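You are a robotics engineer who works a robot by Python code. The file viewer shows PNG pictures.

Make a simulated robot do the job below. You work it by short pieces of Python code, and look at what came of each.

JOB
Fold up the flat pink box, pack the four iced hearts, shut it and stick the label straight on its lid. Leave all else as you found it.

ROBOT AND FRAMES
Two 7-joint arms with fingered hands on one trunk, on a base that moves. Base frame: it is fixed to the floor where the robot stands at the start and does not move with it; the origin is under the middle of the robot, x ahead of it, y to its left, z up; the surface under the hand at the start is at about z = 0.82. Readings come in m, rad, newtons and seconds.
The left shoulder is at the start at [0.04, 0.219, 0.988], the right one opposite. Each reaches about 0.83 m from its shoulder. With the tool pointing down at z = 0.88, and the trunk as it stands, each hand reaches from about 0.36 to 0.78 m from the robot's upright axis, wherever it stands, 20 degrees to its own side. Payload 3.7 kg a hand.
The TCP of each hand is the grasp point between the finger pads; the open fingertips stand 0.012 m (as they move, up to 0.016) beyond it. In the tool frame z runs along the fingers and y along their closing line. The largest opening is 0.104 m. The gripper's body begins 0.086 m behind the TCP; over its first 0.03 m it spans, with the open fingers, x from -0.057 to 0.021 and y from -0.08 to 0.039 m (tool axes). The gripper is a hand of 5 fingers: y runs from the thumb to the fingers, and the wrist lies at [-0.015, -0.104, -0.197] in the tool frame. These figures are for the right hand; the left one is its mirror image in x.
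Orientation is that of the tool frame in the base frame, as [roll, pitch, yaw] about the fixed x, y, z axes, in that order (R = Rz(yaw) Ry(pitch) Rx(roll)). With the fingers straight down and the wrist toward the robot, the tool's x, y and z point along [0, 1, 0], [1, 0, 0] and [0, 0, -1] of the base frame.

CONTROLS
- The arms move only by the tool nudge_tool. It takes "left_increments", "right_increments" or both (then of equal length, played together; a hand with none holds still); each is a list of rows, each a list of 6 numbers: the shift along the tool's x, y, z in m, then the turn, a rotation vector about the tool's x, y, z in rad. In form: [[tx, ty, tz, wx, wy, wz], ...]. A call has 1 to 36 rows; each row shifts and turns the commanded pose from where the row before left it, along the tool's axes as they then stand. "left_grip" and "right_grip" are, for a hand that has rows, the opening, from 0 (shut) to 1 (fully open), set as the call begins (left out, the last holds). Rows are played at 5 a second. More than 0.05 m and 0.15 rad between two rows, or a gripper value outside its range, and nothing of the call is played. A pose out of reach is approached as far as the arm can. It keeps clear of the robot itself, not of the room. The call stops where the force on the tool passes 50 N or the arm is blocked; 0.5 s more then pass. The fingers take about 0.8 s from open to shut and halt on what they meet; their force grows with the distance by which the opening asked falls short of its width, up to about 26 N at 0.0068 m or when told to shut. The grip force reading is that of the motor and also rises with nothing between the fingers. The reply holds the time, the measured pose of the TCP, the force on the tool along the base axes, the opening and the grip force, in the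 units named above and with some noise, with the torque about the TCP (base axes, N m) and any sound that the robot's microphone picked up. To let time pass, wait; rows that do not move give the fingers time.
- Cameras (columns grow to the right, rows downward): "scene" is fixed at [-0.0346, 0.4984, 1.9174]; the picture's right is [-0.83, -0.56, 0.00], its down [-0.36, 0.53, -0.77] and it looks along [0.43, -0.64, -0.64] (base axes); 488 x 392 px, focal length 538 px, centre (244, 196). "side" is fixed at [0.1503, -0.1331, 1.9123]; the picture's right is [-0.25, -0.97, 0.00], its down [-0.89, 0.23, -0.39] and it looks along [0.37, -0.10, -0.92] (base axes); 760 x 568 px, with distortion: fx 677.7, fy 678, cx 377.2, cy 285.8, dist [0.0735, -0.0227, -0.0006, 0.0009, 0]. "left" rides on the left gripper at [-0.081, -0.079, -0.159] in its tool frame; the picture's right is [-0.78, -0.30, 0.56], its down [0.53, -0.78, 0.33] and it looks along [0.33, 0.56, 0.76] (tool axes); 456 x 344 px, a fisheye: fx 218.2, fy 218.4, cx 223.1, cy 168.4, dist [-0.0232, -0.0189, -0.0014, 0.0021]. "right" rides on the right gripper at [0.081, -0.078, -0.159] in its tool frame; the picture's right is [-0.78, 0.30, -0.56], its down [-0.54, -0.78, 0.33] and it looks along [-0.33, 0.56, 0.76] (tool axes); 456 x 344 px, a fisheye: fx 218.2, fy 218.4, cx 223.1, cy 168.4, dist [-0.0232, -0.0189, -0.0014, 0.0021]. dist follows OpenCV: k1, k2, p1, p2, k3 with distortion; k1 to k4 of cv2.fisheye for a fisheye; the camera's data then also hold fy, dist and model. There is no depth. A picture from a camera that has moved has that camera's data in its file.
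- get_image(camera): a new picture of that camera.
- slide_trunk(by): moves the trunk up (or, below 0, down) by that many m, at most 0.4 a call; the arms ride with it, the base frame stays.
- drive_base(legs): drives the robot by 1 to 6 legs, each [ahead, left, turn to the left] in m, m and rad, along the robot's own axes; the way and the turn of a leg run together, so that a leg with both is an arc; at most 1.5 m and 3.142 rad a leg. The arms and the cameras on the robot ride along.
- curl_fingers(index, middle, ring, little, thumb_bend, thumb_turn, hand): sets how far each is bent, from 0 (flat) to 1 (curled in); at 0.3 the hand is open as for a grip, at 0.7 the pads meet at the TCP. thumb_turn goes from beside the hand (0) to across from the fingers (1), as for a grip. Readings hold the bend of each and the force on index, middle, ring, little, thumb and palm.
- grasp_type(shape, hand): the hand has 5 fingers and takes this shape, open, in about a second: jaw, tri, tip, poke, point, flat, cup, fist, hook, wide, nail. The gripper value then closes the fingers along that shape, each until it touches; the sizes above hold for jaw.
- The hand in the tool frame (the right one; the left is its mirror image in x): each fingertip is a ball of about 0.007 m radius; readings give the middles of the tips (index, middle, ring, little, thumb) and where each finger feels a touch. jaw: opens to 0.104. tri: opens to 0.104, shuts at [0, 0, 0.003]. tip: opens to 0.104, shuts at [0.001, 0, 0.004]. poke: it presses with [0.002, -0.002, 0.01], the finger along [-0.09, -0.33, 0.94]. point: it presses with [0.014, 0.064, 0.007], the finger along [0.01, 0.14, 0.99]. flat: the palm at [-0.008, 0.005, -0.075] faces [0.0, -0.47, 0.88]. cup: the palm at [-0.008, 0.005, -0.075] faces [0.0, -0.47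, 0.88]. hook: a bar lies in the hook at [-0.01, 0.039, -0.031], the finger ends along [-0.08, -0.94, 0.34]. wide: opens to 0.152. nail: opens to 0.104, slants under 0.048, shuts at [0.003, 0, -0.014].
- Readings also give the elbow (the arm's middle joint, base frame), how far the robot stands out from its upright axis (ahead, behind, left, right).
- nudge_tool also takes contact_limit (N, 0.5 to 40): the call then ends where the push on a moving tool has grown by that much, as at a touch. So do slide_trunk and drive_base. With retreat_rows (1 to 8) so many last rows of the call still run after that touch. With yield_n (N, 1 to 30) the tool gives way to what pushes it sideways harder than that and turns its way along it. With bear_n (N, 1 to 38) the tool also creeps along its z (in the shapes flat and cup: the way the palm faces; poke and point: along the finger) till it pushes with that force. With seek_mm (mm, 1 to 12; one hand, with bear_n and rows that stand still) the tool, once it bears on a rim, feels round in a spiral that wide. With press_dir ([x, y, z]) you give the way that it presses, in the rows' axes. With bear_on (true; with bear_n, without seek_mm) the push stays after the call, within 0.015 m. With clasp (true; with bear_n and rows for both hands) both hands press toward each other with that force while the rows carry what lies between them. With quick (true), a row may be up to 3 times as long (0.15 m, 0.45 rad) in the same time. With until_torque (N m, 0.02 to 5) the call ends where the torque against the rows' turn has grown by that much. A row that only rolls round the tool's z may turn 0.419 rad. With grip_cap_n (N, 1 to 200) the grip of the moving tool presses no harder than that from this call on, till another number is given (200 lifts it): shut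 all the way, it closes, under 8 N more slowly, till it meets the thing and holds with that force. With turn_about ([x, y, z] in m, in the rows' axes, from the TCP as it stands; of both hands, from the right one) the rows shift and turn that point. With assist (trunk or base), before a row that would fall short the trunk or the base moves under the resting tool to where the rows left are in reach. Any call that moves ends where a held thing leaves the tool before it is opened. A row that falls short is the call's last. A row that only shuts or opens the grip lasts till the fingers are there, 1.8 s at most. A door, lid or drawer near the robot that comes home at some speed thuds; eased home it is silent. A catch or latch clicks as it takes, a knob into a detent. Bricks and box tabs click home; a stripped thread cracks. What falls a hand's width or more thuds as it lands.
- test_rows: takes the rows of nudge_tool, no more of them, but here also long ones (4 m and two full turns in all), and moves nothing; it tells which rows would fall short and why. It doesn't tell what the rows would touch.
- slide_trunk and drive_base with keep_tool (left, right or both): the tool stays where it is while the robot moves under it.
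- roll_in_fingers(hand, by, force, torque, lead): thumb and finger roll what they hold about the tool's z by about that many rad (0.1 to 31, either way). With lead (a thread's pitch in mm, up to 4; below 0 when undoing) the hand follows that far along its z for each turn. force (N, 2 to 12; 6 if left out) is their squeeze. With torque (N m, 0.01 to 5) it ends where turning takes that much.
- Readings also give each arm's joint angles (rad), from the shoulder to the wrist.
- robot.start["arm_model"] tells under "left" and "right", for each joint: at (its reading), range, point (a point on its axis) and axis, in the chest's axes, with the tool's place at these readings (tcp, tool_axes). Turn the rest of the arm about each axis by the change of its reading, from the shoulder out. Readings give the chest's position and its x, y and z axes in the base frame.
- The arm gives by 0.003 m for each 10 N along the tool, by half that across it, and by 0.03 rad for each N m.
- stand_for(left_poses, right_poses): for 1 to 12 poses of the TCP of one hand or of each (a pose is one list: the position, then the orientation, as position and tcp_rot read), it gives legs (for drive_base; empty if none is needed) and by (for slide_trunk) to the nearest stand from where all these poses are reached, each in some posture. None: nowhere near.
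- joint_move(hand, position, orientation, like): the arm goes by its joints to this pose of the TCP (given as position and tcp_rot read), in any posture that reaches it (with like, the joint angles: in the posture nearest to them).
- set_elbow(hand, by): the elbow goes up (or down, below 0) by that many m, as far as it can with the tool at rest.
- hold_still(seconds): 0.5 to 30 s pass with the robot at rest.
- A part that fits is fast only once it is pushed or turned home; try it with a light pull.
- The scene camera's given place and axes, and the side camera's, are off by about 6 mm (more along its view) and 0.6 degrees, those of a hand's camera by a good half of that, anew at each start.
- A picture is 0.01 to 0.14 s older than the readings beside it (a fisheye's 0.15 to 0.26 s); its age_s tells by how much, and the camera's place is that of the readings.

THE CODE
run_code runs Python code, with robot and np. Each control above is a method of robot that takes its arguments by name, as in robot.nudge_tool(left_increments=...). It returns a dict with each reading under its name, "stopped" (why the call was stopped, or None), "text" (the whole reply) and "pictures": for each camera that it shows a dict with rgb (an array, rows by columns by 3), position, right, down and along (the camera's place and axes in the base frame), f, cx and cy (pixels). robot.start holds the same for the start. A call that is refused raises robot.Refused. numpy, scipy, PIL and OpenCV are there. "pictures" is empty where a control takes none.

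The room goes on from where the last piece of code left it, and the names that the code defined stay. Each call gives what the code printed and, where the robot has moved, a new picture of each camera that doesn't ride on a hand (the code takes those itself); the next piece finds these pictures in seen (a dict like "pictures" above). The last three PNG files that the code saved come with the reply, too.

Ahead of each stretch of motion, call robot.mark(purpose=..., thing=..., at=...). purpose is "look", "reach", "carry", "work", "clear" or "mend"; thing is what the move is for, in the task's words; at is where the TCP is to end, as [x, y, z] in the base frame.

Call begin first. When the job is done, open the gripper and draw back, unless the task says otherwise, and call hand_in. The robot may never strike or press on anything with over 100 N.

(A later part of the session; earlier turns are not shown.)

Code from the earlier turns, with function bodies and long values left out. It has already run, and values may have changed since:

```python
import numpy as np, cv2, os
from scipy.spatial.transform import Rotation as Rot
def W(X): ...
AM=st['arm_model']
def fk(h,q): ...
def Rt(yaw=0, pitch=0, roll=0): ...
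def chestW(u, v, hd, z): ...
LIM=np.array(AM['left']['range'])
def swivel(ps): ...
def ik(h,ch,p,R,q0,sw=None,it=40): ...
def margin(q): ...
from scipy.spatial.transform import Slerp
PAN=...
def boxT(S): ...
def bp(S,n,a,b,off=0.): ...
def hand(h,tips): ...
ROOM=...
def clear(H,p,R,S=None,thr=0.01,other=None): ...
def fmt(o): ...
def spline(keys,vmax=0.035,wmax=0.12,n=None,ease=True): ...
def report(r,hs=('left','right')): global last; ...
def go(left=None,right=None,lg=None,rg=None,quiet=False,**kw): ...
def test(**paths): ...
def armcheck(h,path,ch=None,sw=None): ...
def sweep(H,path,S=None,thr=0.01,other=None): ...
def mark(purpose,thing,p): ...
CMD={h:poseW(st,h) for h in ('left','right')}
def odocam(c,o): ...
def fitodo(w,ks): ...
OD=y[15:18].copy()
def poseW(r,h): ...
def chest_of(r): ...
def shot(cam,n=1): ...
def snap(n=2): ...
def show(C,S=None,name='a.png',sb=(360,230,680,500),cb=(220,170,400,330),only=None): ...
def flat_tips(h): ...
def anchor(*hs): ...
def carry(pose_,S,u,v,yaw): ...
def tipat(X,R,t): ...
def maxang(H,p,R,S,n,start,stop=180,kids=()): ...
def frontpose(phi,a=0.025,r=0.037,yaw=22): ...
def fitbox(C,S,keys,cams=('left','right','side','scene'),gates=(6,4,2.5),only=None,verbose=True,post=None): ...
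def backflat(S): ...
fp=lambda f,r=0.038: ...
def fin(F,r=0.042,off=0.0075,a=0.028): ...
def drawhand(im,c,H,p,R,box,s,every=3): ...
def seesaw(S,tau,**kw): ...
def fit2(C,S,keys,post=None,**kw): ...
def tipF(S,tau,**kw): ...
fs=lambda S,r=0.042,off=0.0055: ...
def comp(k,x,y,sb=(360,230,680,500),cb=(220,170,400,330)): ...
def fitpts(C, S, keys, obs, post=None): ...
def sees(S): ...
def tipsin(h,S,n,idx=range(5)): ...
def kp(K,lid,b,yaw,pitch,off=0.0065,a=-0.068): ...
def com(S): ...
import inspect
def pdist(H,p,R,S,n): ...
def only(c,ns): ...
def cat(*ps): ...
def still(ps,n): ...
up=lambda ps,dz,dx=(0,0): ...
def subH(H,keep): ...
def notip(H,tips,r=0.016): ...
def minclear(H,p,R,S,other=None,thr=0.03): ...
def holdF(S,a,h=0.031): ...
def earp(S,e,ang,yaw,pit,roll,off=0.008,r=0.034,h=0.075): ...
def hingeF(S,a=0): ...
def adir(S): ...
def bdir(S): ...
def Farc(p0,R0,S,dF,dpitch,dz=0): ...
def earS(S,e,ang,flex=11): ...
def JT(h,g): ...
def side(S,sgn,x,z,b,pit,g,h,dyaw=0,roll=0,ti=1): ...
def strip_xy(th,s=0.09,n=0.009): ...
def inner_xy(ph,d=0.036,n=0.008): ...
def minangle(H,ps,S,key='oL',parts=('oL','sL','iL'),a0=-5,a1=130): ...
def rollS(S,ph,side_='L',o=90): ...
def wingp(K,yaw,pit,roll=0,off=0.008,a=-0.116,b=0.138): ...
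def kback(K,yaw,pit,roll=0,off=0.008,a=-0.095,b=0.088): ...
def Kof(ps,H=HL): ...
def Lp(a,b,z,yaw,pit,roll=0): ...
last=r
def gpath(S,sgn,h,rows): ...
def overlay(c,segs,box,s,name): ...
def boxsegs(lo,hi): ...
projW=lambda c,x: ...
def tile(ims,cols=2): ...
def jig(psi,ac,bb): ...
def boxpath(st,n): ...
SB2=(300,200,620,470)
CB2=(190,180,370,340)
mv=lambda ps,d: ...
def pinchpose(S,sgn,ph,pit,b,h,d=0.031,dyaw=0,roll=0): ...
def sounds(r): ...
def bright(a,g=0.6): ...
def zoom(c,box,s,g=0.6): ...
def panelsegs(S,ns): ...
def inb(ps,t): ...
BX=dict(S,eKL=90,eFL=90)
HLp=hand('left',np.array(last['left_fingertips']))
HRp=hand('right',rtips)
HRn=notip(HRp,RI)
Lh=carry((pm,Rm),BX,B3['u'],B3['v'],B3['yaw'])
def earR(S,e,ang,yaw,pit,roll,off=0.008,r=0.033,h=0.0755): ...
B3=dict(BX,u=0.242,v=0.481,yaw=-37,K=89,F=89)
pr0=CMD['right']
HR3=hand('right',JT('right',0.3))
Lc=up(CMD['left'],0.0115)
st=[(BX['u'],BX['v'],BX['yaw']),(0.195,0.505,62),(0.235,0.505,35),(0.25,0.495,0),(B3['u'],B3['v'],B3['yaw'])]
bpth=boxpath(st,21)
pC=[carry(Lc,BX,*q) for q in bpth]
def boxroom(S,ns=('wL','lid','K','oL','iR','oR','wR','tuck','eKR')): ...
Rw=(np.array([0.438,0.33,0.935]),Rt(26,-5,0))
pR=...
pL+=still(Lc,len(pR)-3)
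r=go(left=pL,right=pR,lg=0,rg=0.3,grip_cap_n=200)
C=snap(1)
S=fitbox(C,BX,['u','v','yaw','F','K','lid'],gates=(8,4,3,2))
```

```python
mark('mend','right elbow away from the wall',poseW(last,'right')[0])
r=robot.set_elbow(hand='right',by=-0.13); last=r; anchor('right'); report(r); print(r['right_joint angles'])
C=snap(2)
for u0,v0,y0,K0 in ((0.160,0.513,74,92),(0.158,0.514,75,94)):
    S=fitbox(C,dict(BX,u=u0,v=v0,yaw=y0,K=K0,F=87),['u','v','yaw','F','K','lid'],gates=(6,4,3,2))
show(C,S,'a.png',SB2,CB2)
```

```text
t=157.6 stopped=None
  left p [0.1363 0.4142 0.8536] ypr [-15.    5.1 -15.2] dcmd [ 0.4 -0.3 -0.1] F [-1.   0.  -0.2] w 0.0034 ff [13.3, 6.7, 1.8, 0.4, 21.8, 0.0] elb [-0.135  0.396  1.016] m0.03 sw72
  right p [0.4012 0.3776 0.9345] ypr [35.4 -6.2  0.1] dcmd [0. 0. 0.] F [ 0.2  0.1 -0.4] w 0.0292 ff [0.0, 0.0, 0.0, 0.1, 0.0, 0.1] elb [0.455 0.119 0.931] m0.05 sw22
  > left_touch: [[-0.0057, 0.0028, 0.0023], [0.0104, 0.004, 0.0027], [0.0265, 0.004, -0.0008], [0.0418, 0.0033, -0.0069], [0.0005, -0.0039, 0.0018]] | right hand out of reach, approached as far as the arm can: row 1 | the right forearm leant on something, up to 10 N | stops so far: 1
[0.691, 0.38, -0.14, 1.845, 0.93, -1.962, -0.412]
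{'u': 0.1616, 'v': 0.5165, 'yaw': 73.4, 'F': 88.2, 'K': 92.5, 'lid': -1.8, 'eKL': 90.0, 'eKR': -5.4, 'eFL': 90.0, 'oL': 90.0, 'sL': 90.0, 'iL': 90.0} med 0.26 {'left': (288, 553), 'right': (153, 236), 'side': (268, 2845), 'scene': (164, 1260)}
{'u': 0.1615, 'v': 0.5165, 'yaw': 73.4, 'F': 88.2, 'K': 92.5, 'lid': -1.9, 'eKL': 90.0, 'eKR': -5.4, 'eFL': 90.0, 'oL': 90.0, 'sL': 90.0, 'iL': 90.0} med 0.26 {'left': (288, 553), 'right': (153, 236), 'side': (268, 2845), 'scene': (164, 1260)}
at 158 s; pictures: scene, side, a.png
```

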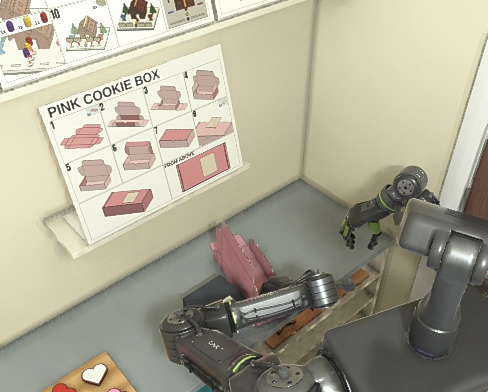

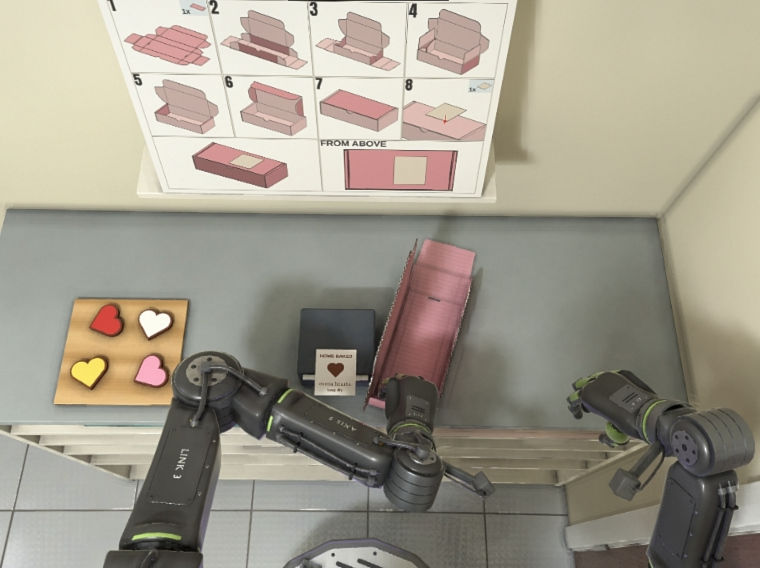

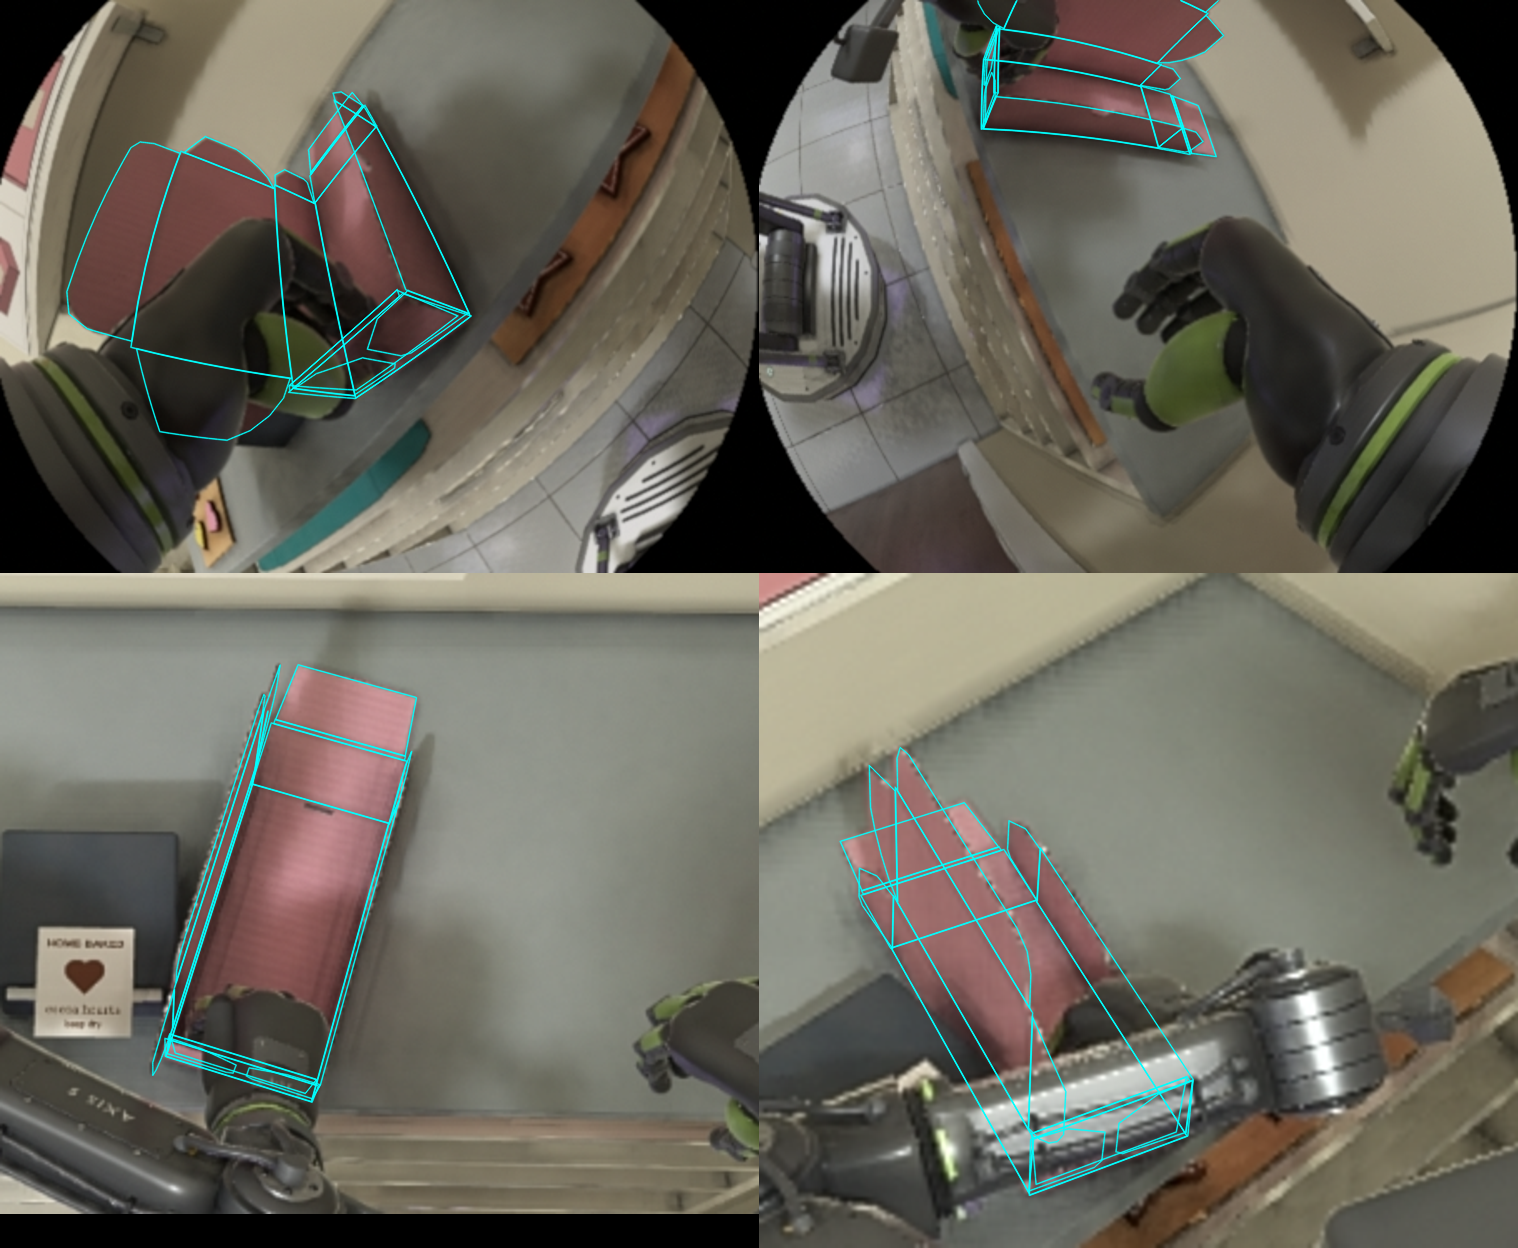

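```python
BX=dict(S)
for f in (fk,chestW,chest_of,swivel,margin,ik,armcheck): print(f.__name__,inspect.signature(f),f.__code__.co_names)
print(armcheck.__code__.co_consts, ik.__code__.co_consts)
ch=chest_of(last); q=np.array(last['right_joint angles']); o=fk('right',q,ch) if False else None
```

```text
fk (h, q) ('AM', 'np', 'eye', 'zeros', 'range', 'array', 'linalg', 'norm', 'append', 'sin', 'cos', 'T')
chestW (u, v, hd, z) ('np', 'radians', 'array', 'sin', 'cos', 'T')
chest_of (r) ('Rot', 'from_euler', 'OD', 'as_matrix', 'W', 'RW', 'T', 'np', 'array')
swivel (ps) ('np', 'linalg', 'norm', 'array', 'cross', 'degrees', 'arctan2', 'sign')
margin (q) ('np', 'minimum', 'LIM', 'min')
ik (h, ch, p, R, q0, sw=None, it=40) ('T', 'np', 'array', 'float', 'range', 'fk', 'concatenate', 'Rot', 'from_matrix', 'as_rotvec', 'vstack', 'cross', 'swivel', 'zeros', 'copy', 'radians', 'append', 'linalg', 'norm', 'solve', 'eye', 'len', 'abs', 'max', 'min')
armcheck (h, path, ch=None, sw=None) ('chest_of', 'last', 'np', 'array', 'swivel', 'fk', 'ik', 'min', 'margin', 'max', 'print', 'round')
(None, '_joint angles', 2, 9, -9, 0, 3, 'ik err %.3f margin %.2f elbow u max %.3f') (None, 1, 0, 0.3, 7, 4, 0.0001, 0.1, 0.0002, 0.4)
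at 158 s; pictures: none, as the robot has not moved
```

```python
o=fk('right',q); print([np.shape(x) for x in o]); print(type(ch),[np.shape(x) for x in ch]); print(ch[0],ch[1]); print(ch[0]+ch[1]@o[0] if np.shape(ch[0])==(3,) else ch[1]+ch[0]@o[0])
print(np.array(o[2]).round(3))
```

```text
[(3,), (3, 3), (7, 3), (7, 3)]
<class 'tuple'> [(3,), (3, 3)]
[ 0.0552 -0.0023  1.1448] [[ 0.334  -0.9426  0.0015]
 [ 0.9426  0.334   0.0016]
 [-0.0021  0.0009  1.    ]]
[0.3979 0.3763 0.9354]
[[ 0.039 -0.148  0.001]
 [ 0.039 -0.216  0.001]
 [ 0.095 -0.252 -0.067]
 [ 0.243 -0.332 -0.213]
 [ 0.315 -0.317 -0.152]
 [ 0.436 -0.272 -0.001]
 [ 0.452 -0.249 -0.048]]
at 158 s; pictures: none, as the robot has not moved
```

```python
def simarm(h,path,q0,ch,start,kmid=0.0,qref=None,wts=None,sub=4,klim=0.0):
    q=np.array(q0,float); out=[]; prev=start; lo,hi=(LIM[h] if isinstance(LIM,dict) else LIM).T if True else None
    if h=='right' and not isinstance(LIM,dict):
        rg=np.array([j['range'] for j in AM[h]['joints']]) if 'joints' in AM[h] else None
        if rg is not None: lo,hi=rg.T
    Wi=np.diag(1/np.array(wts if wts is not None else np.ones(7)))
    for p,R in path:
        sl_=Slerp([0,1],Rot.from_matrix([prev[1],R]))
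        for k in range(1,sub+1):
            pt=ch[1].T@(prev[0]+(p-prev[0])*k/sub-ch[0]); Rt_=ch[1].T@sl_(k/sub).as_matrix()
            for it in range(3):
                t,Rc,P_,A_=fk(h,q); e=np.r_[pt-t,Rot.from_matrix(Rt_@Rc.T).as_rotvec()]
                J=np.vstack([np.cross(A_,t-P_).T,A_.T]); Jp=Wi@J.T@np.linalg.inv(J@Wi@J.T+1e-6*np.eye(6))
                dq=Jp@e
                if it==0:
                    g=kmid*((qref if qref is not None else (lo+hi)/2)-q)+klim*(np.maximum(0,lo+0.35-q)-np.maximum(0,q-hi+0.35))
                    dq+=(np.eye(7)-Jp@J)@g
                q=q+dq
        P_=fk(h,q)[2]; out.append((q.copy(),ch[0]+ch[1]@P_[3],np.minimum(q-lo,hi-q).min(),ch[0]+ch[1]@P_[5])); prev=(p,R)
    return out
print(AM['right'].keys() if isinstance(AM['right'],dict) else AM['right'][0])
qs=[1.056,0.061,-0.838,1.072,1.178,-1.599,-0.888]
ptest=spline([pr0,(np.array([0.4016,0.3788,0.9337]),Rt(35.4,-6.3,0.1))],n=10)
print('now: model elbow',ch[0]+ch[1]@fk('right',q)[2][3],'reported',W(last['right_elbow']))
q00=np.array(robot.start['right_joint angles'])
for name,kw in (('minnorm',{}),('mid .02',dict(kmid=0.02)),('mid .1',dict(kmid=0.1)),('q0 .02',dict(kmid=0.02,qref=q00)),('lim',dict(klim=0.3))):
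    o=simarm('right',ptest,qs,ch,pr0,**kw); print(name,o[-1][1].round(3),round(o[-1][2],2),o[-1][0].round(2))
```

```text
dict_keys(['at', 'range', 'point', 'axis', 'slides', 'tcp', 'tool_axes'])
now: model elbow [0.449  0.1153 0.9306] reported [0.4548 0.1195 0.931 ]
minnorm [0.518 0.08  0.983] 0.35 [ 0.8   0.68 -0.46  1.83  1.2  -1.66 -0.26]
mid .02 [0.523 0.077 0.989] 0.37 [ 0.81  0.7  -0.49  1.83  1.23 -1.63 -0.25]
mid .1 [0.537 0.07  1.007] 0.46 [ 0.87  0.77 -0.6   1.83  1.29 -1.55 -0.22]
q0 .02 [0.497 0.091 0.962] 0.24 [ 0.75  0.58 -0.34  1.83  1.12 -1.77 -0.3 ]
lim [0.519 0.08  0.983] 0.35 [ 0.8   0.68 -0.46  1.83  1.21 -1.66 -0.26]
at 158 s; pictures: none, as the robot has not moved
```

```python
def simrep(h,path,ch_=None,q0=None,start=None,kmid=0.15):
    ch_=ch_ or chest_of(last); o=simarm(h,path,q0 if q0 is not None else last[h+'_joint angles'],ch_,start or CMD[h],kmid=kmid,klim=0.3)
    E=np.array([x[1] for x in o]); Wr=np.array([x[3] for x in o]); m=[x[2] for x in o]
    fr=min(boxd(np.linspace(e,w,10),'frame') for e,w in zip(E,Wr))
    print(h,'elbow u %.3f..%.3f'%(E[:,0].min(),E[:,0].max()+0.006),'z min %.2f'%E[:,2].min(),'margin %.2f@%d'%(min(m),np.argmin(m)),'forearm axis to frame %.3f'%fr,'q',o[-1][0].round(2)); return o
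def boxd(Q,k):
    lo,hi=map(np.array,ROOM[k]); return np.linalg.norm(np.maximum(np.maximum(lo-Q,Q-hi),0),axis=1).min()
B3=dict(BX,u=0.242,v=0.481,yaw=-37,K=89,F=89,lid=0)
planK=[(-5,103,-23,-12),(25,100,-18,-9),(55,94,-12,-3),(90,86,-8,6),(125,78,-8,21),(150,72,-9,28),(173,68,-10,30)]
planF=[(0,72,-7,20),(45,75,-7,8),(90,77,-6,-4),(130,77,-6,-14),(155,77,-7,-19),(171,78,-8,-23)]
kK=[earR(B3,'eKR',*x) for x in planK]; kF=[earR(B3,'eFR',*x) for x in planF]
sc=[side(B3,1,x,z,b,pit,g,'right',dyaw=dy,roll=ro) for (x,z),b,pit,g,dy,ro in [((-0.13,-0.02),-0.024,38,1,-28,0),(strip_xy(22),-0.019,36,1,-24,0),(strip_xy(48),-0.006,31,1,-15,0),(inner_xy(15),0.004,27,0.3,-5,0),(inner_xy(98,0.031),0.004,23,0.3,-4,0),(inner_xy(170,0.02),0.004,5,0.05,-7,15)]]
for du,dz in ((0,0),(-0.08,0),(-0.12,0),(-0.08,0.05),(-0.12,0.05)):
    ch2=(ch[0]+[du,0,dz],ch[1]); print(du,dz)
    st0=(CMD['right'][0]+[du,0,dz],CMD['right'][1])
    o=simrep('right',spline([st0]+kK+kK[-2:2:-1]+kF),ch2,start=st0)
    o=simrep('right',spline([kF[-1],kF[2]]+sc),ch2,q0=o[-1][0],start=kF[-1])
```

```text
0 0
right elbow u 0.449..0.565 z min 0.96 margin 0.07@10 forearm axis to frame 0.068 q [ 0.7   0.64 -0.62  1.61  1.46 -1.56 -0.33]
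right elbow u 0.374..0.560 z min 0.87 margin 0.46@0 forearm axis to frame 0.049 q [ 0.71  0.72 -0.82  1.95  0.99 -1.08 -0.33]
-0.08 0
right elbow u 0.360..0.498 z min 0.96 margin 0.03@11 forearm axis to frame 0.086 q [ 0.71  0.65 -0.47  1.41  1.45 -1.69 -0.55]
right elbow u 0.312..0.471 z min 0.86 margin 0.34@0 forearm axis to frame 0.049 q [ 0.63  0.79 -0.62  1.82  1.18 -1.1  -0.62]
-0.12 0
right elbow u -0.147..0.473 z min 0.91 margin -328.97@47 forearm axis to frame 0.111 q [-66.6   28.78  47.6  310.88  87.6  105.28 -62.88]
right elbow u -0.161..0.468 z min 0.84 margin -478.50@17 forearm axis to frame 0.154 q [ 19.56  37.57  -8.88 450.92 -27.96  -1.8   17.3 ]
-0.08 0.05
right elbow u 0.355..0.492 z min 0.99 margin 0.06@9 forearm axis to frame 0.088 q [ 0.64  0.61 -0.46  1.32  1.39 -1.63 -0.66]
right elbow u 0.298..0.458 z min 0.90 margin 0.40@0 forearm axis to frame 0.049 q [ 0.54  0.76 -0.63  1.75  1.14 -1.01 -0.7 ]
-0.12 0.05
right elbow u -0.160..0.474 z min 0.91 margin -233.28@18 forearm axis to frame 0.101 q [ 16.52  58.73  10.53 203.6  -33.29  36.81  22.83]
right elbow u -0.137..0.475 z min 0.93 margin -304.26@23 forearm axis to frame 0.129 q [ -59.59  -37.54   18.76 -304.23    3.1    94.32  -17.48]
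at 158 s; pictures: none, as the robot has not moved
```

```python
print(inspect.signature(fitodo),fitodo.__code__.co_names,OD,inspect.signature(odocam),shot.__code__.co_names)
anchor('left'); Lc=CMD['left']; HLp=hand('left',np.array(last['left_fingertips']))
st=[(BX['u'],BX['v'],BX['yaw']),(0.192,0.508,66),(0.242,0.505,35),(0.257,0.495,0),(B3['u'],B3['v'],B3['yaw'])]
bpth=boxpath(st,22); pC=[carry(Lc,BX,*q) for q in bpth]; print(np.abs(np.diff(bpth[:,2])).max())
for du in (-0.06,-0.075,-0.09):
    ch2=(ch[0]+[du,0,0],ch[1]); o=simarm('left',[Lc]*3,last['left_joint angles'],ch2,(Lc[0]+[du,0,0],Lc[1]),kmid=0.1); print(du,'left after drive',round(o[-1][2],2))
    simrep('left',pC,ch2,q0=o[-1][0],start=Lc)
    st0=(CMD['right'][0]+[du,0,0],CMD['right'][1]); o=simrep('right',spline([st0]+kK+kK[-2:2:-1]+kF),ch2,start=st0); print(min(x[0][3] for x in o))
```

```text
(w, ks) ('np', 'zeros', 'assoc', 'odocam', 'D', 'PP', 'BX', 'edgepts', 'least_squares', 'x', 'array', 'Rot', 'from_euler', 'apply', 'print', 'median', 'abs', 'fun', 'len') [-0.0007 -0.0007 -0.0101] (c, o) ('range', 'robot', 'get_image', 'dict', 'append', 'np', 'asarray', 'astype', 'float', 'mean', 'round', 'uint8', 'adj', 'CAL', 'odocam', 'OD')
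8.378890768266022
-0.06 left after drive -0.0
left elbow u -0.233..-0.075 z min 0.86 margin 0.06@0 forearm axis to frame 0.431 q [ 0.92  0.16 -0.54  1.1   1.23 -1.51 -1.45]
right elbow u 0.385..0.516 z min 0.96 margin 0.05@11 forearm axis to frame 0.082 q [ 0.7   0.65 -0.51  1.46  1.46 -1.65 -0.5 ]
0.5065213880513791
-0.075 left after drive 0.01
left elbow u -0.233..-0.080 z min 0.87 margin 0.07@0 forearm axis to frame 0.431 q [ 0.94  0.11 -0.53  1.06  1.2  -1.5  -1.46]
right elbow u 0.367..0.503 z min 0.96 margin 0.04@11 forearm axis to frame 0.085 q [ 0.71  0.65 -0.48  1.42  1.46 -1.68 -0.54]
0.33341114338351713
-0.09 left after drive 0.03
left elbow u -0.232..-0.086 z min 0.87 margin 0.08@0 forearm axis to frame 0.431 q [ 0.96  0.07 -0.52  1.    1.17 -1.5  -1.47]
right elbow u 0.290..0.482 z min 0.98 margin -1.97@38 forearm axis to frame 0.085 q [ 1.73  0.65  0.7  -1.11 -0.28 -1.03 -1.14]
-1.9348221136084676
at 158 s; pictures: none, as the robot has not moved
```

```python
def simrep(h,path,ch_=None,q0=None,start=None,kmid=0.15,thr=0.04):
    ch_=ch_ or chest_of(last); o=simarm(h,path,q0 if q0 is not None else last[h+'_joint angles'],ch_,start or CMD[h],kmid=kmid,klim=0.3)
    m=[x[2] for x in o]; out={}
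    for i,x in enumerate(o):
        Q=np.linspace(x[1],x[3],10)
        for k in ROOM:
            d=boxd(Q,k)-0.052
            if d<thr and d<out.get(k,(9,))[0]: out[k]=(d,i)
    print(h,'margin %.2f@%d'%(min(m),np.argmin(m)),'links:',' '.join('%s:%d@%d'%(k,v[0]*1000,v[1]) for k,v in out.items()),'| end elbow',o[-1][1].round(3),'q',o[-1][0].round(2)); return o
du=-0.065; ch2=(ch[0]+[du,0,0],ch[1]); o0=simarm('left',[Lc]*3,last['left_joint angles'],ch2,(Lc[0]+[du,0,0],Lc[1]),kmid=0.1)
for km in (0.0,0.05,0.1,0.15): o=simrep('left',pC,ch2,q0=o0[-1][0],start=Lc,kmid=km)
print(np.array([x[1] for x in o])[::3].round(3))
ch3=(ch2[0]+[0,0,0.05],ch[1]); o0=simarm('left',[Lc]*3,last['left_joint angles'],ch3,(Lc[0]+[du,0,0.05],Lc[1]),kmid=0.1); o=simrep('left',pC,ch3,q0=o0[-1][0],start=Lc,kmid=0.15)
```

```text
left margin 0.01@0 links: ledge:25@21 | end elbow [-0.169  0.38   0.984] q [ 0.98  0.22 -0.71  1.09  1.38 -1.41 -1.42]
left margin 0.03@0 links: ledge:25@21 | end elbow [-0.16   0.374  0.975] q [ 0.95  0.18 -0.62  1.09  1.3  -1.46 -1.44]
left margin 0.04@0 links: ledge:25@21 | end elbow [-0.154  0.369  0.971] q [ 0.93  0.16 -0.56  1.09  1.25 -1.5  -1.45]
left margin 0.06@0 links: ledge:25@21 | end elbow [-0.152  0.368  0.969] q [ 0.93  0.15 -0.54  1.09  1.22 -1.51 -1.45]
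[[-0.105  0.25   0.879]
 [-0.083  0.201  0.867]
 [-0.103  0.22   0.866]
 [-0.161  0.277  0.88 ]
 [-0.225  0.346  0.935]
 [-0.224  0.37   0.965]
 [-0.179  0.37   0.966]
 [-0.152  0.368  0.969]]
left margin 0.21@0 links: ledge:25@21 | end elbow [-0.146  0.355  1.003] q [ 0.87  0.11 -0.51  1.    1.17 -1.45 -1.56]
at 158 s; pictures: none, as the robot has not moved
```

```python
mark('mend','room for the right elbow',poseW(last,'right')[0]+[-0.065,0,0])
hd=np.radians(19.5); r=robot.drive_base(legs=[[-0.065*np.sin(hd),0.065*np.cos(hd),0]],keep_tool='left'); last=r; report(r); print(r['robot x, y, heading'],chest_of(r)[0])
anchor('left','right'); print(CMD['left'][0],Lc[0])
C=snap(3)
Sf=fitbox(C,BX,['u','v','yaw','F','K','lid'],cams=('side','scene'),gates=(6,4,3,2))
Sl=fitbox(C,Sf,['u','v','yaw'],cams=('left',),gates=(6,4,3,2)); Sr=fitbox(C,Sf,['u','v','yaw'],cams=('right',),gates=(6,4,3,2))
show(C,Sf,'a.png',SB2,CB2)
```

```text
t=159.9 stopped=None
  left p [0.1393 0.4124 0.8546] ypr [-15.1   5.2 -15.2] dcmd [ 3.  -1.8  1. ] F [ 0.9 -0.3 -0.1] w 0.0034 ff [14.0, 6.4, 2.6, 0.1, 23.1, 0.0] elb [-0.14   0.386  1.01 ] m0.04 sw70
  right p [0.3385 0.3768 0.9344] ypr [35.3 -6.3  0.1] dcmd [-62.7  -0.9  -0.1] F [-0.1 -0.  -0.8] w 0.0292 ff [0.1, 0.0, 0.0, 0.0, 0.1, 0.1] elb [0.386 0.119 0.929] m0.04 sw22
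  > left_touch: [[-0.0065, 0.0033, 0.0025], [0.0108, 0.0034, 0.0029], [0.0286, 0.0041, 0.0], -, [0.0007, -0.0038, 0.0022]] | stops so far: 1
[-0.0, 0.0074, -0.589] [-0.0073 -0.0019  1.1452]
[0.1393 0.4124 0.8546] [0.1363 0.4142 0.8536]
{'u': 0.1651, 'v': 0.5157, 'yaw': 73.7, 'F': 89.9, 'K': 90.5, 'lid': -0.3, 'eKL': 90.0, 'eKR': -5.4, 'eFL': 90.0, 'oL': 90.0, 'sL': 90.0, 'iL': 90.0} med 0.17 {'side': (254, 2839), 'scene': (146, 1273)}
{'u': 0.1623, 'v': 0.5164, 'yaw': 72.7, 'F': 89.9, 'K': 90.5, 'lid': -0.3, 'eKL': 90.0, 'eKR': -5.4, 'eFL': 90.0, 'oL': 90.0, 'sL': 90.0, 'iL': 90.0} med 0.22 {'left': (296, 566)}
{'u': 0.168, 'v': 0.5157, 'yaw': 74.9, 'F': 89.9, 'K': 90.5, 'lid': -0.3, 'eKL': 90.0, 'eKR': -5.4, 'eFL': 90.0, 'oL': 90.0, 'sL': 90.0, 'iL': 90.0} med 0.24 {'right': (190, 275)}
at 160 s; pictures: scene, side, a.png
```

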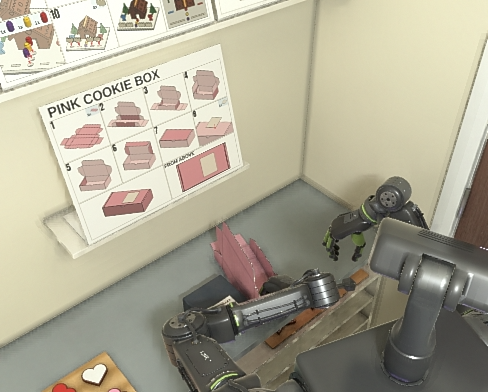

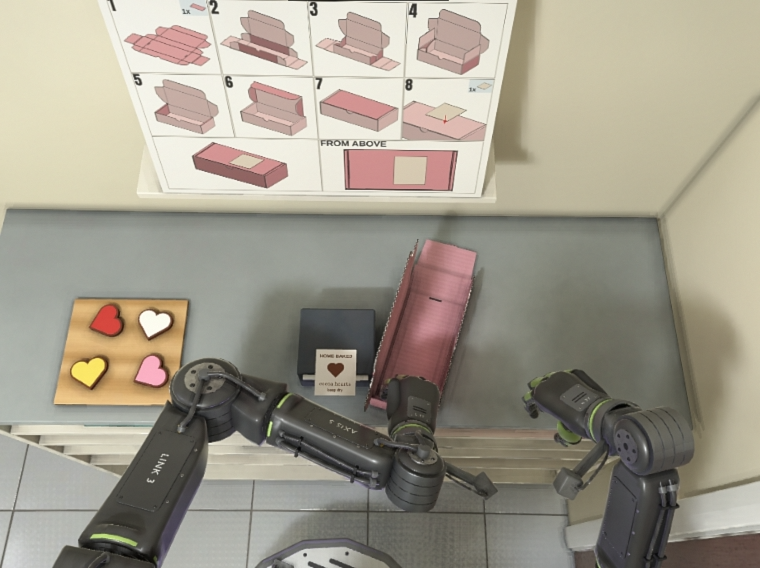

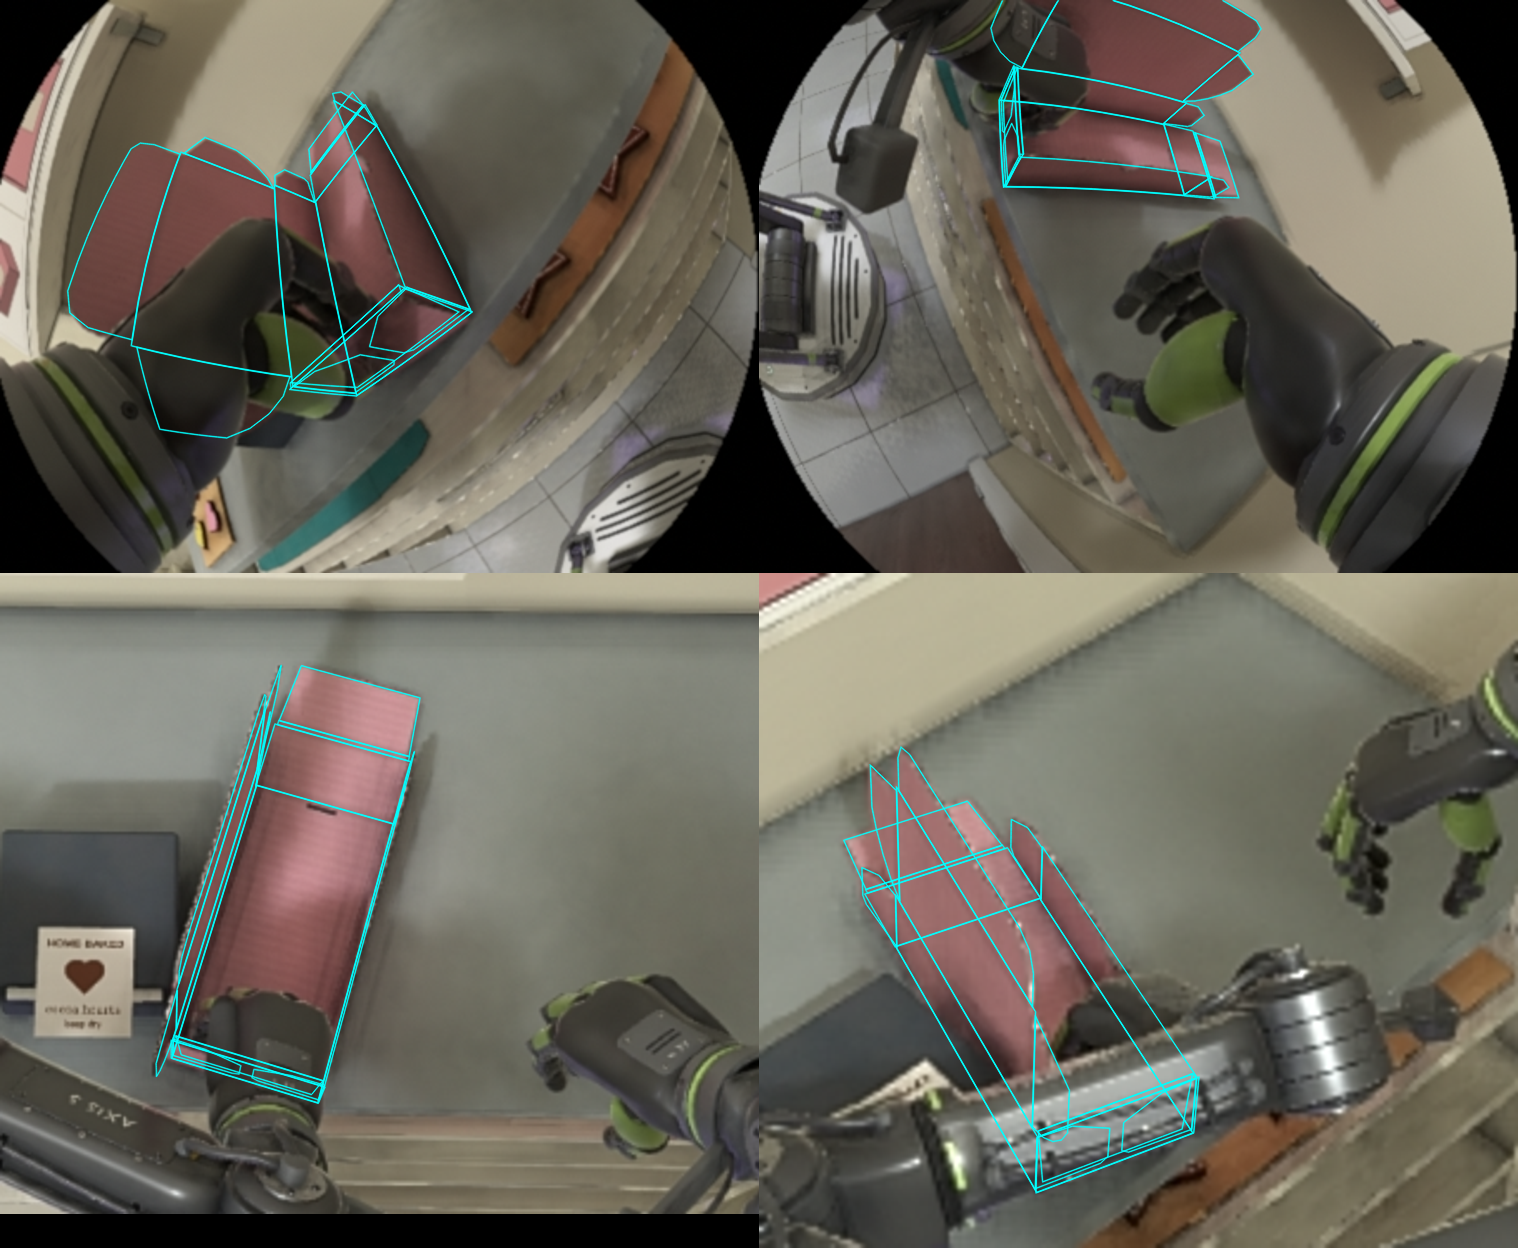

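```python
BX=dict(Sf); Lc=CMD['left']
st=[(BX['u'],BX['v'],BX['yaw']),(0.195,0.508,66),(0.244,0.505,35),(0.257,0.495,0),(B3['u'],B3['v'],B3['yaw'])]
bpth=boxpath(st,22); pC=[carry(Lc,BX,*q) for q in bpth]; pC+=[up(pC[-1],-0.003)]
Rw=(np.array([0.44,0.335,0.915]),Rt(32,-8,0))
pR=spline([CMD['right'],Rw],n=8); pR+=still(Rw,len(pC)-8)
for i in range(0,22,3):
    S_=dict(BX,u=bpth[i][0],v=bpth[i][1],yaw=bpth[i][2],K=86); print(bpth[i].round(3),fmt(boxroom(S_)),'|',fmt(only(clear(HLp,*pC[i],S_,thr=0.025),('disp','label','ledge'))),'|',fmt(clear(HRp,*pR[i],S_,thr=0.03,other=(HLp,*pC[i]))))
simrep('right',pR[:8]); simrep('left',pC);
```

```text
[ 0.167  0.515 73.355] disp/K:8 disp/lid:5 disp/wL:20 label/wL:19 | disp/little:22 disp/little1:23 | 
[ 0.189  0.509 68.051] disp/lid:20 |  | 
[ 0.221  0.506 54.016]  |  | frame/wrist:28
[ 0.246  0.505 32.106] disp/wL:17 |  | frame/wrist:21
[0.256 0.497 7.298]  | disp/thumb:23 disp/thumb1:20 | frame/wrist:21
[  0.255   0.49  -14.936]  | disp/thumb:19 disp/thumb1:15 | frame/wrist:21
[  0.247   0.484 -30.88 ]  | disp/thumb:22 disp/thumb1:17 | frame/wrist:21
[  0.242   0.481 -37.   ]  | disp/thumb:24 disp/thumb1:19 ledge/wrist:18 | frame/wrist:21
right margin 0.29@0 links: wallR:38@7 frame:26@7 | end elbow [0.5   0.003 1.023] q [ 0.74  0.99 -0.48  1.74  1.4  -1.49 -0.43]
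left margin -0.02@0 links: ledge:23@21 | end elbow [-0.149  0.367  0.967] q [ 0.92  0.14 -0.52  1.09  1.21 -1.52 -1.47]
at 160 s; pictures: none, as the robot has not moved
```

```python
mark('reach','right ears of the pink box',Rw[0])
r=robot.curl_fingers(index=0.1,middle=1,ring=1,little=1,thumb_bend=1,thumb_turn=1,hand='right'); last=r
mark('carry','pink box',pC[-1][0]); r=go(left=pC,right=pR)
print(r['right_bend'],r['right_fingertips'])
SB3=(360,250,680,520); CB3=(200,190,380,350)
C=snap(2); S=fitbox(C,B3,['u','v','yaw','F','K','lid'],gates=(14,8,4,2.5)); show(C,S,'a.png',SB3,CB3)
```

```text
t=166.2 stopped=None
  left p [0.1535 0.5429 0.8535] ypr [-125.7    5.1  -15.1] dcmd [-1.   1.3  1.9] F [-1.3  0.7  4. ] w 0.0028 ff [14.2, 6.3, 3.0, 0.2, 23.6, 0.0] elb [-0.207  0.414  1.068] m0.81 sw81
  right p [0.441  0.3357 0.9158] ypr [32.3 -7.9  0.1] dcmd [1.  0.7 0.8] F [-0.1  0.2 -0.4] w 0.0377 ff [0.1, 0.0, 0.0, 0.0, 0.1, 0.0] elb [0.468 0.036 0.97 ] m0.27 sw41
  > left_touch: [[-0.0053, 0.0018, 0.0034], [0.0111, 0.003, 0.0035], [0.0273, 0.0036, -0.0002], -, [0.0027, -0.0046, 0.0029]] | left joints allow a turn about the tool's z of: [1.047, -0.698] | right joints allow a turn about the tool's z of: [3.142, -2.618] | stops so far: 1
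[0.09, 1.0, 1.0, 1.0, 1.0, 0.93] [[0.0102, 0.0853, -0.0132], [-0.0098, -0.0072, -0.0584], [-0.0252, -0.0094, -0.0626], [-0.0361, -0.0095, -0.067], [0.0121, 0.0368, -0.034]]
{'u': 0.2408, 'v': 0.4872, 'yaw': -36.4, 'F': 79.6, 'K': 93.0, 'lid': -2.4, 'eKL': 90.0, 'eKR': -5.4, 'eFL': 90.0, 'oL': 90.0, 'sL': 90.0, 'iL': 90.0} med 0.35 {'left': (409, 532), 'right': (373, 402), 'side': (470, 3099), 'scene': (306, 1379)}
at 166 s; pictures: scene, side, a.png
```

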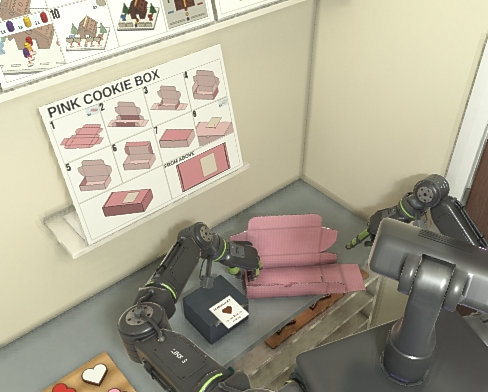

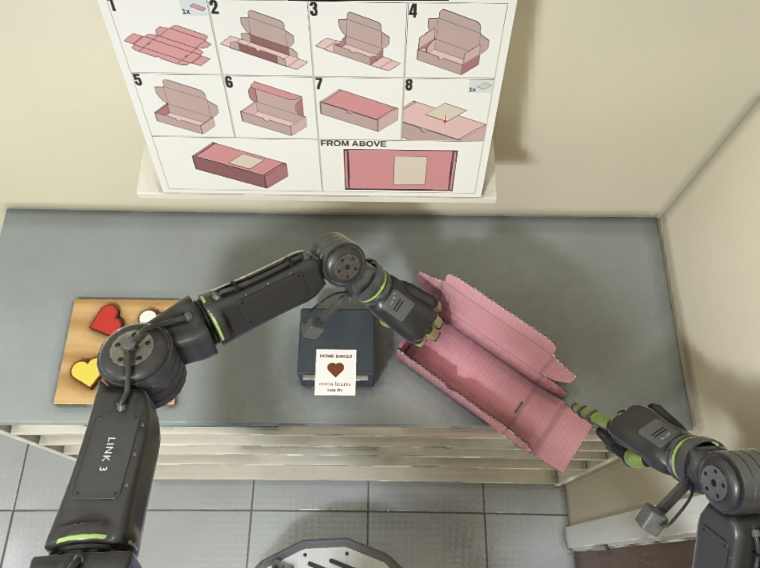

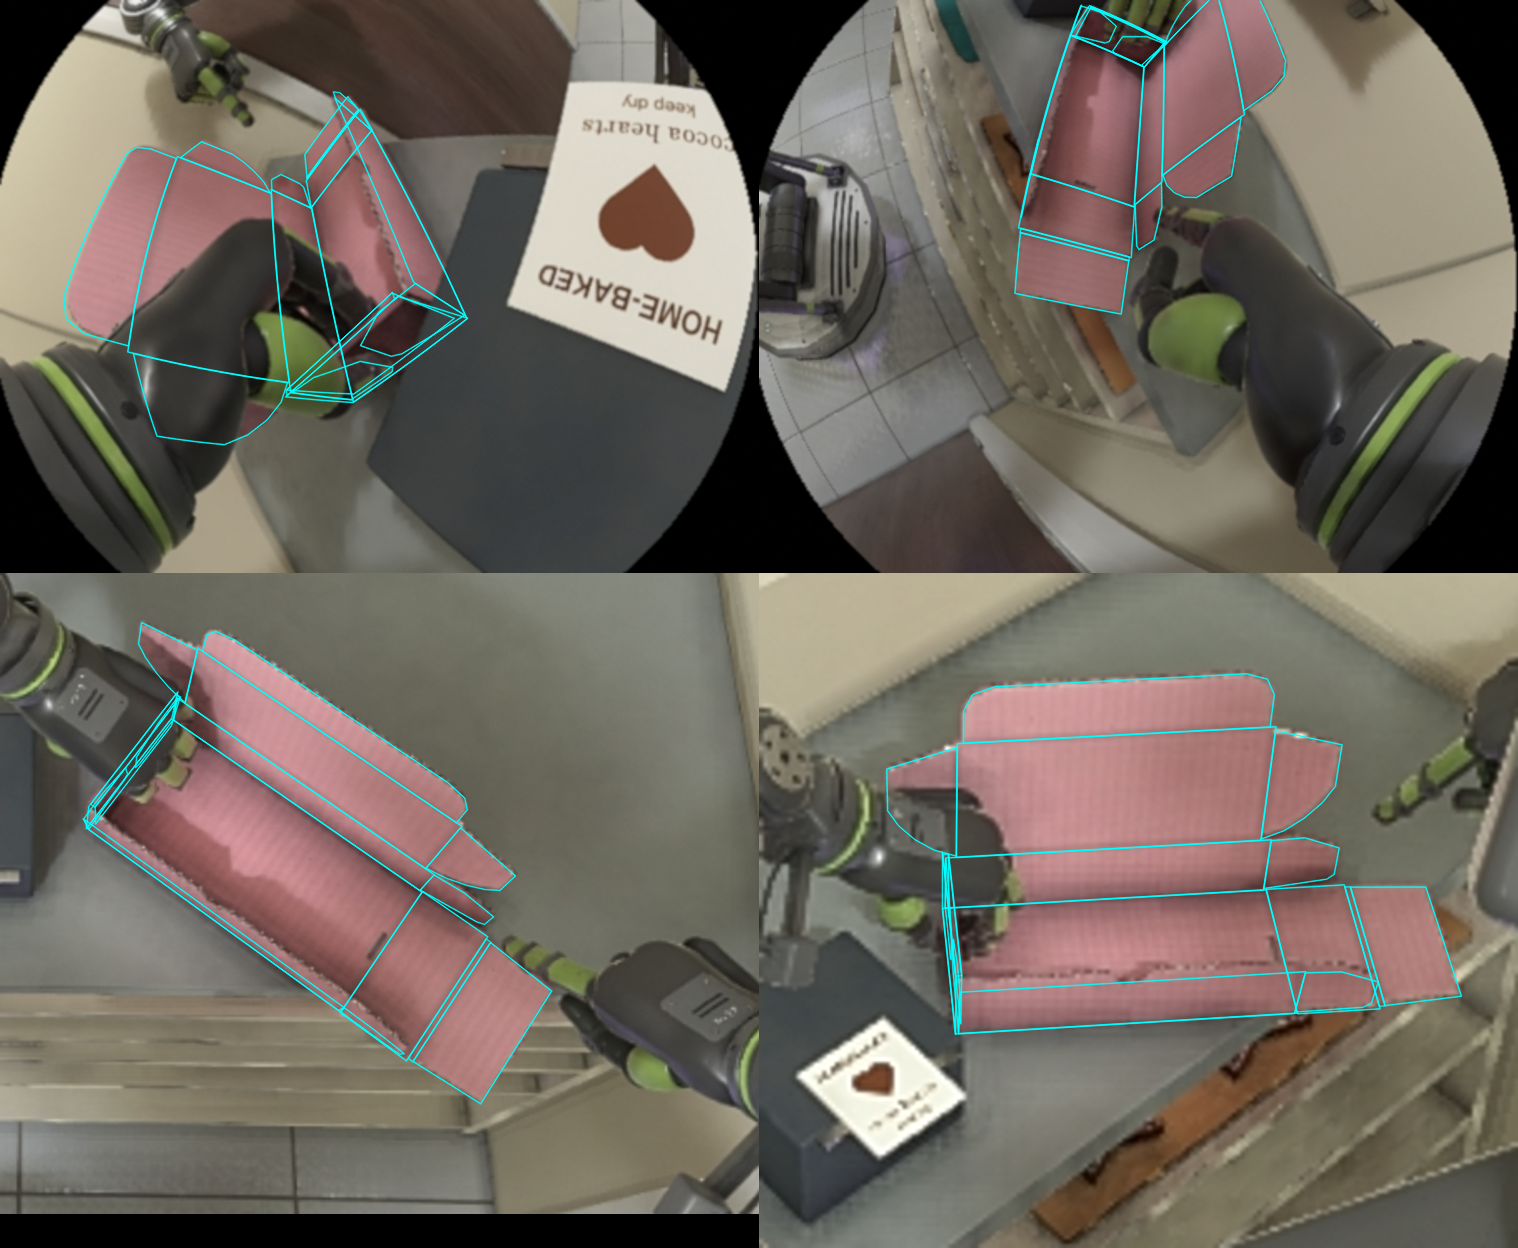

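```python
S=fitbox(C,dict(S,F=90,K=91,eFR=0),['u','v','yaw','F','K','lid','eKR','eFR'],gates=(3,2)); 
Sr=fitbox(C,S,['u','v','yaw'],cams=('right',),gates=(4,3,2)); Sf=fitbox(C,S,['u','v','yaw'],cams=('side','scene'),gates=(4,3,2))
BX=dict(S); anchor('right'); rtips=np.array(last['right_fingertips']); RI=rtips[0]; HRp=hand('right',rtips); HRn=notip(HRp,RI); Lh=poseW(last,'left')
kK=[earR(BX,'eKR',*x) for x in planK]
def Rp(a,b,z,yaw,pit,roll=0): return tipat(bp(BX,'base',a,b,z),Rt(BX['yaw']+yaw,pit,roll),RI)
pK=spline([CMD['right'],Rp(0.175,0.075,0.055,88,-16,-5)+(0.04,),Rp(0.158,0.08,0.03,99,-22,-10)+(0.025,),Rp(0.142,0.074,0.025,103,-23,-12)+(0.016,)]+[k+(0.014,) for k in kK]); print(len(pK))
Rb,tb=boxT(BX)['base']; print(np.array([Rb.T@(q[0]+q[1]@RI-tb) for q in pK[:10]]).round(3))
sweep(HRp,pK[:7],BX,thr=0.015)
for x,ps in zip(planK,kK): print(x[0],fmt(clear(HRn,*ps,dict(BX,eKR=x[0]),thr=0.012,other=(HLp,*Lh))))
simrep('right',pK); test(right=pK)
```

```text
{'u': 0.2406, 'v': 0.4872, 'yaw': -36.4, 'F': 88.8, 'K': 94.1, 'lid': -4.3, 'eKL': 90.0, 'eKR': -8.9, 'eFL': 90.0, 'oL': 90.0, 'sL': 90.0, 'iL': 90.0, 'eFR': -1.3} med 0.33 {'left': (326, 532), 'right': (361, 402), 'side': (324, 3099), 'scene': (302, 1379)}
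{'u': 0.2404, 'v': 0.4871, 'yaw': -36.4, 'F': 88.8, 'K': 94.1, 'lid': -4.3, 'eKL': 90.0, 'eKR': -8.9, 'eFL': 90.0, 'oL': 90.0, 'sL': 90.0, 'iL': 90.0, 'eFR': -1.3} med 0.21 {'right': (368, 402)}
{'u': 0.2409, 'v': 0.4873, 'yaw': -36.3, 'F': 88.8, 'K': 94.1, 'lid': -4.3, 'eKL': 90.0, 'eKR': -8.9, 'eFL': 90.0, 'oL': 90.0, 'sL': 90.0, 'iL': 90.0, 'eFR': -1.3} med 0.25 {'side': (403, 3099), 'scene': (300, 1379)}
19
[[0.171 0.032 0.09 ]
 [0.178 0.054 0.077]
 [0.179 0.069 0.064]
 [0.172 0.076 0.051]
 [0.164 0.079 0.037]
 [0.156 0.08  0.029]
 [0.142 0.074 0.025]
 [0.136 0.061 0.025]
 [0.136 0.05  0.024]
 [0.137 0.042 0.023]]
clear(7 rows): eKR/index:10@6 frame/wrist:-16@1 wallR/flange:7@3 wallR/wrist:-24@3
-5 eKR/index:6
25 eKR/index:8
55 eKR/index:9
90 eKR/index:10
125 eKR/index:11 wR/little1:8 wR/palm:7
150 eKR/index:12 wR/little1:12
173 eKR/index:11 wR/little1:7 wR/palm:7
right margin -1.75@17 links: wallR:-17@3 frame:-14@2 | end elbow [0.288 0.216 1.32 ] q [ 2.09 -0.03 -0.03 -1.7  -0.33  0.32 -0.64]
test: right hand would fall short: row 7 (row 7: joint 4 at its end (1 is at the shoulder); short by 0.01 m and 0.035 rad; another posture of the arm reaches the last pose; with assist the robot looks for a place from which the rows are in reach)
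right fingertips at the last pose, as now bent (base frame): [[0.381, -0.43, 0.843], [0.299, -0.442, 0.905], [0.301, -0.452, 0.917], [0.302, -0.459, 0.927], [0.335, -0.427, 0.867]]
at 166 s; pictures: scene, side
```

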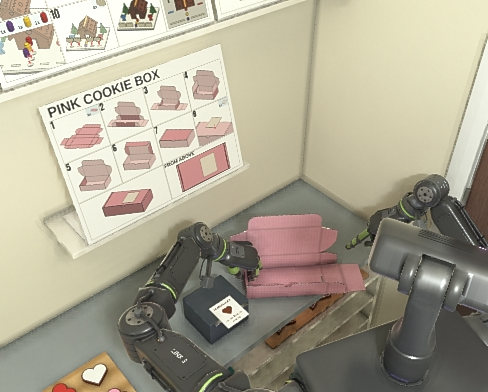

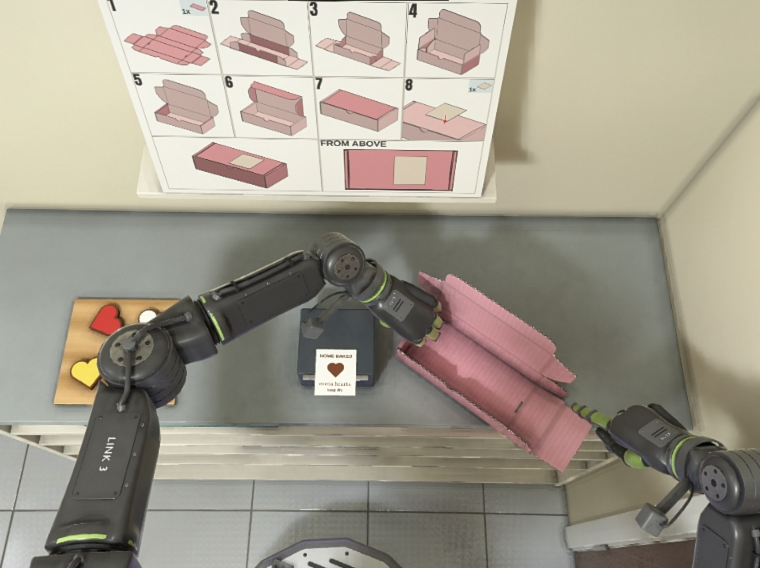

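```python
BX=dict(BX,K=91,lid=-1,eKR=-5)
planK=[(-5,86,-17,-2),(25,86,-14,-1),(55,85,-11,2),(90,82,-8,9),(125,76,-8,22),(150,71,-9,28),(173,67,-10,30)]
kK=[earR(BX,'eKR',*x) for x in planK]
pK=spline([CMD['right'],Rp(0.162,0.055,0.065,76,-17,0)+(0.035,),Rp(0.156,0.076,0.036,83,-20,-2)+(0.025,),Rp(0.142,0.074,0.025,86,-19,-2)+(0.016,)]+[k+(0.014,) for k in kK]); print(len(pK))
print(np.array([Rb.T@(q[0]+q[1]@RI-tb) for q in pK[:9]]).round(3))
sweep(HRp,pK[:6],BX,thr=0.025)
for x,ps in zip(planK,kK): print(x[0],fmt(clear(HRn,*ps,dict(BX,eKR=x[0]),thr=0.012,other=(HLp,*Lh))))
simrep('right',pK); test(right=pK)
```

```text
15
[[0.166 0.031 0.087]
 [0.163 0.052 0.068]
 [0.16  0.067 0.05 ]
 [0.155 0.076 0.034]
 [0.142 0.074 0.025]
 [0.136 0.063 0.024]
 [0.137 0.049 0.024]
 [0.135 0.037 0.024]
 [0.127 0.027 0.024]]
clear(6 rows): counter/index:18@5 eKR/index:-0@5 eKR/index1:14@5 frame/wrist:17@0 oR/index:19@5 wR/index:21@5 wR/index1:21@5 wallR/wrist:14@3
-5 eKR/index:1
25 eKR/index:5
55 eKR/index:8
90 eKR/index:10
125 wR/little1:12 wR/palm:11
150 
173 wR/little1:9 wR/palm:9
right margin 0.27@5 links: frame:18@2 wallR:19@3 | end elbow [0.461 0.048 0.971] q [ 0.7   0.76 -0.8   1.97  0.56 -1.35 -0.13]
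test: every row is in reach
right fingertips at the last pose, as now bent (base frame): [[0.382, -0.431, 0.844], [0.299, -0.441, 0.906], [0.301, -0.451, 0.918], [0.302, -0.459, 0.927], [0.335, -0.427, 0.868]]
at 166 s; pictures: scene, side
```

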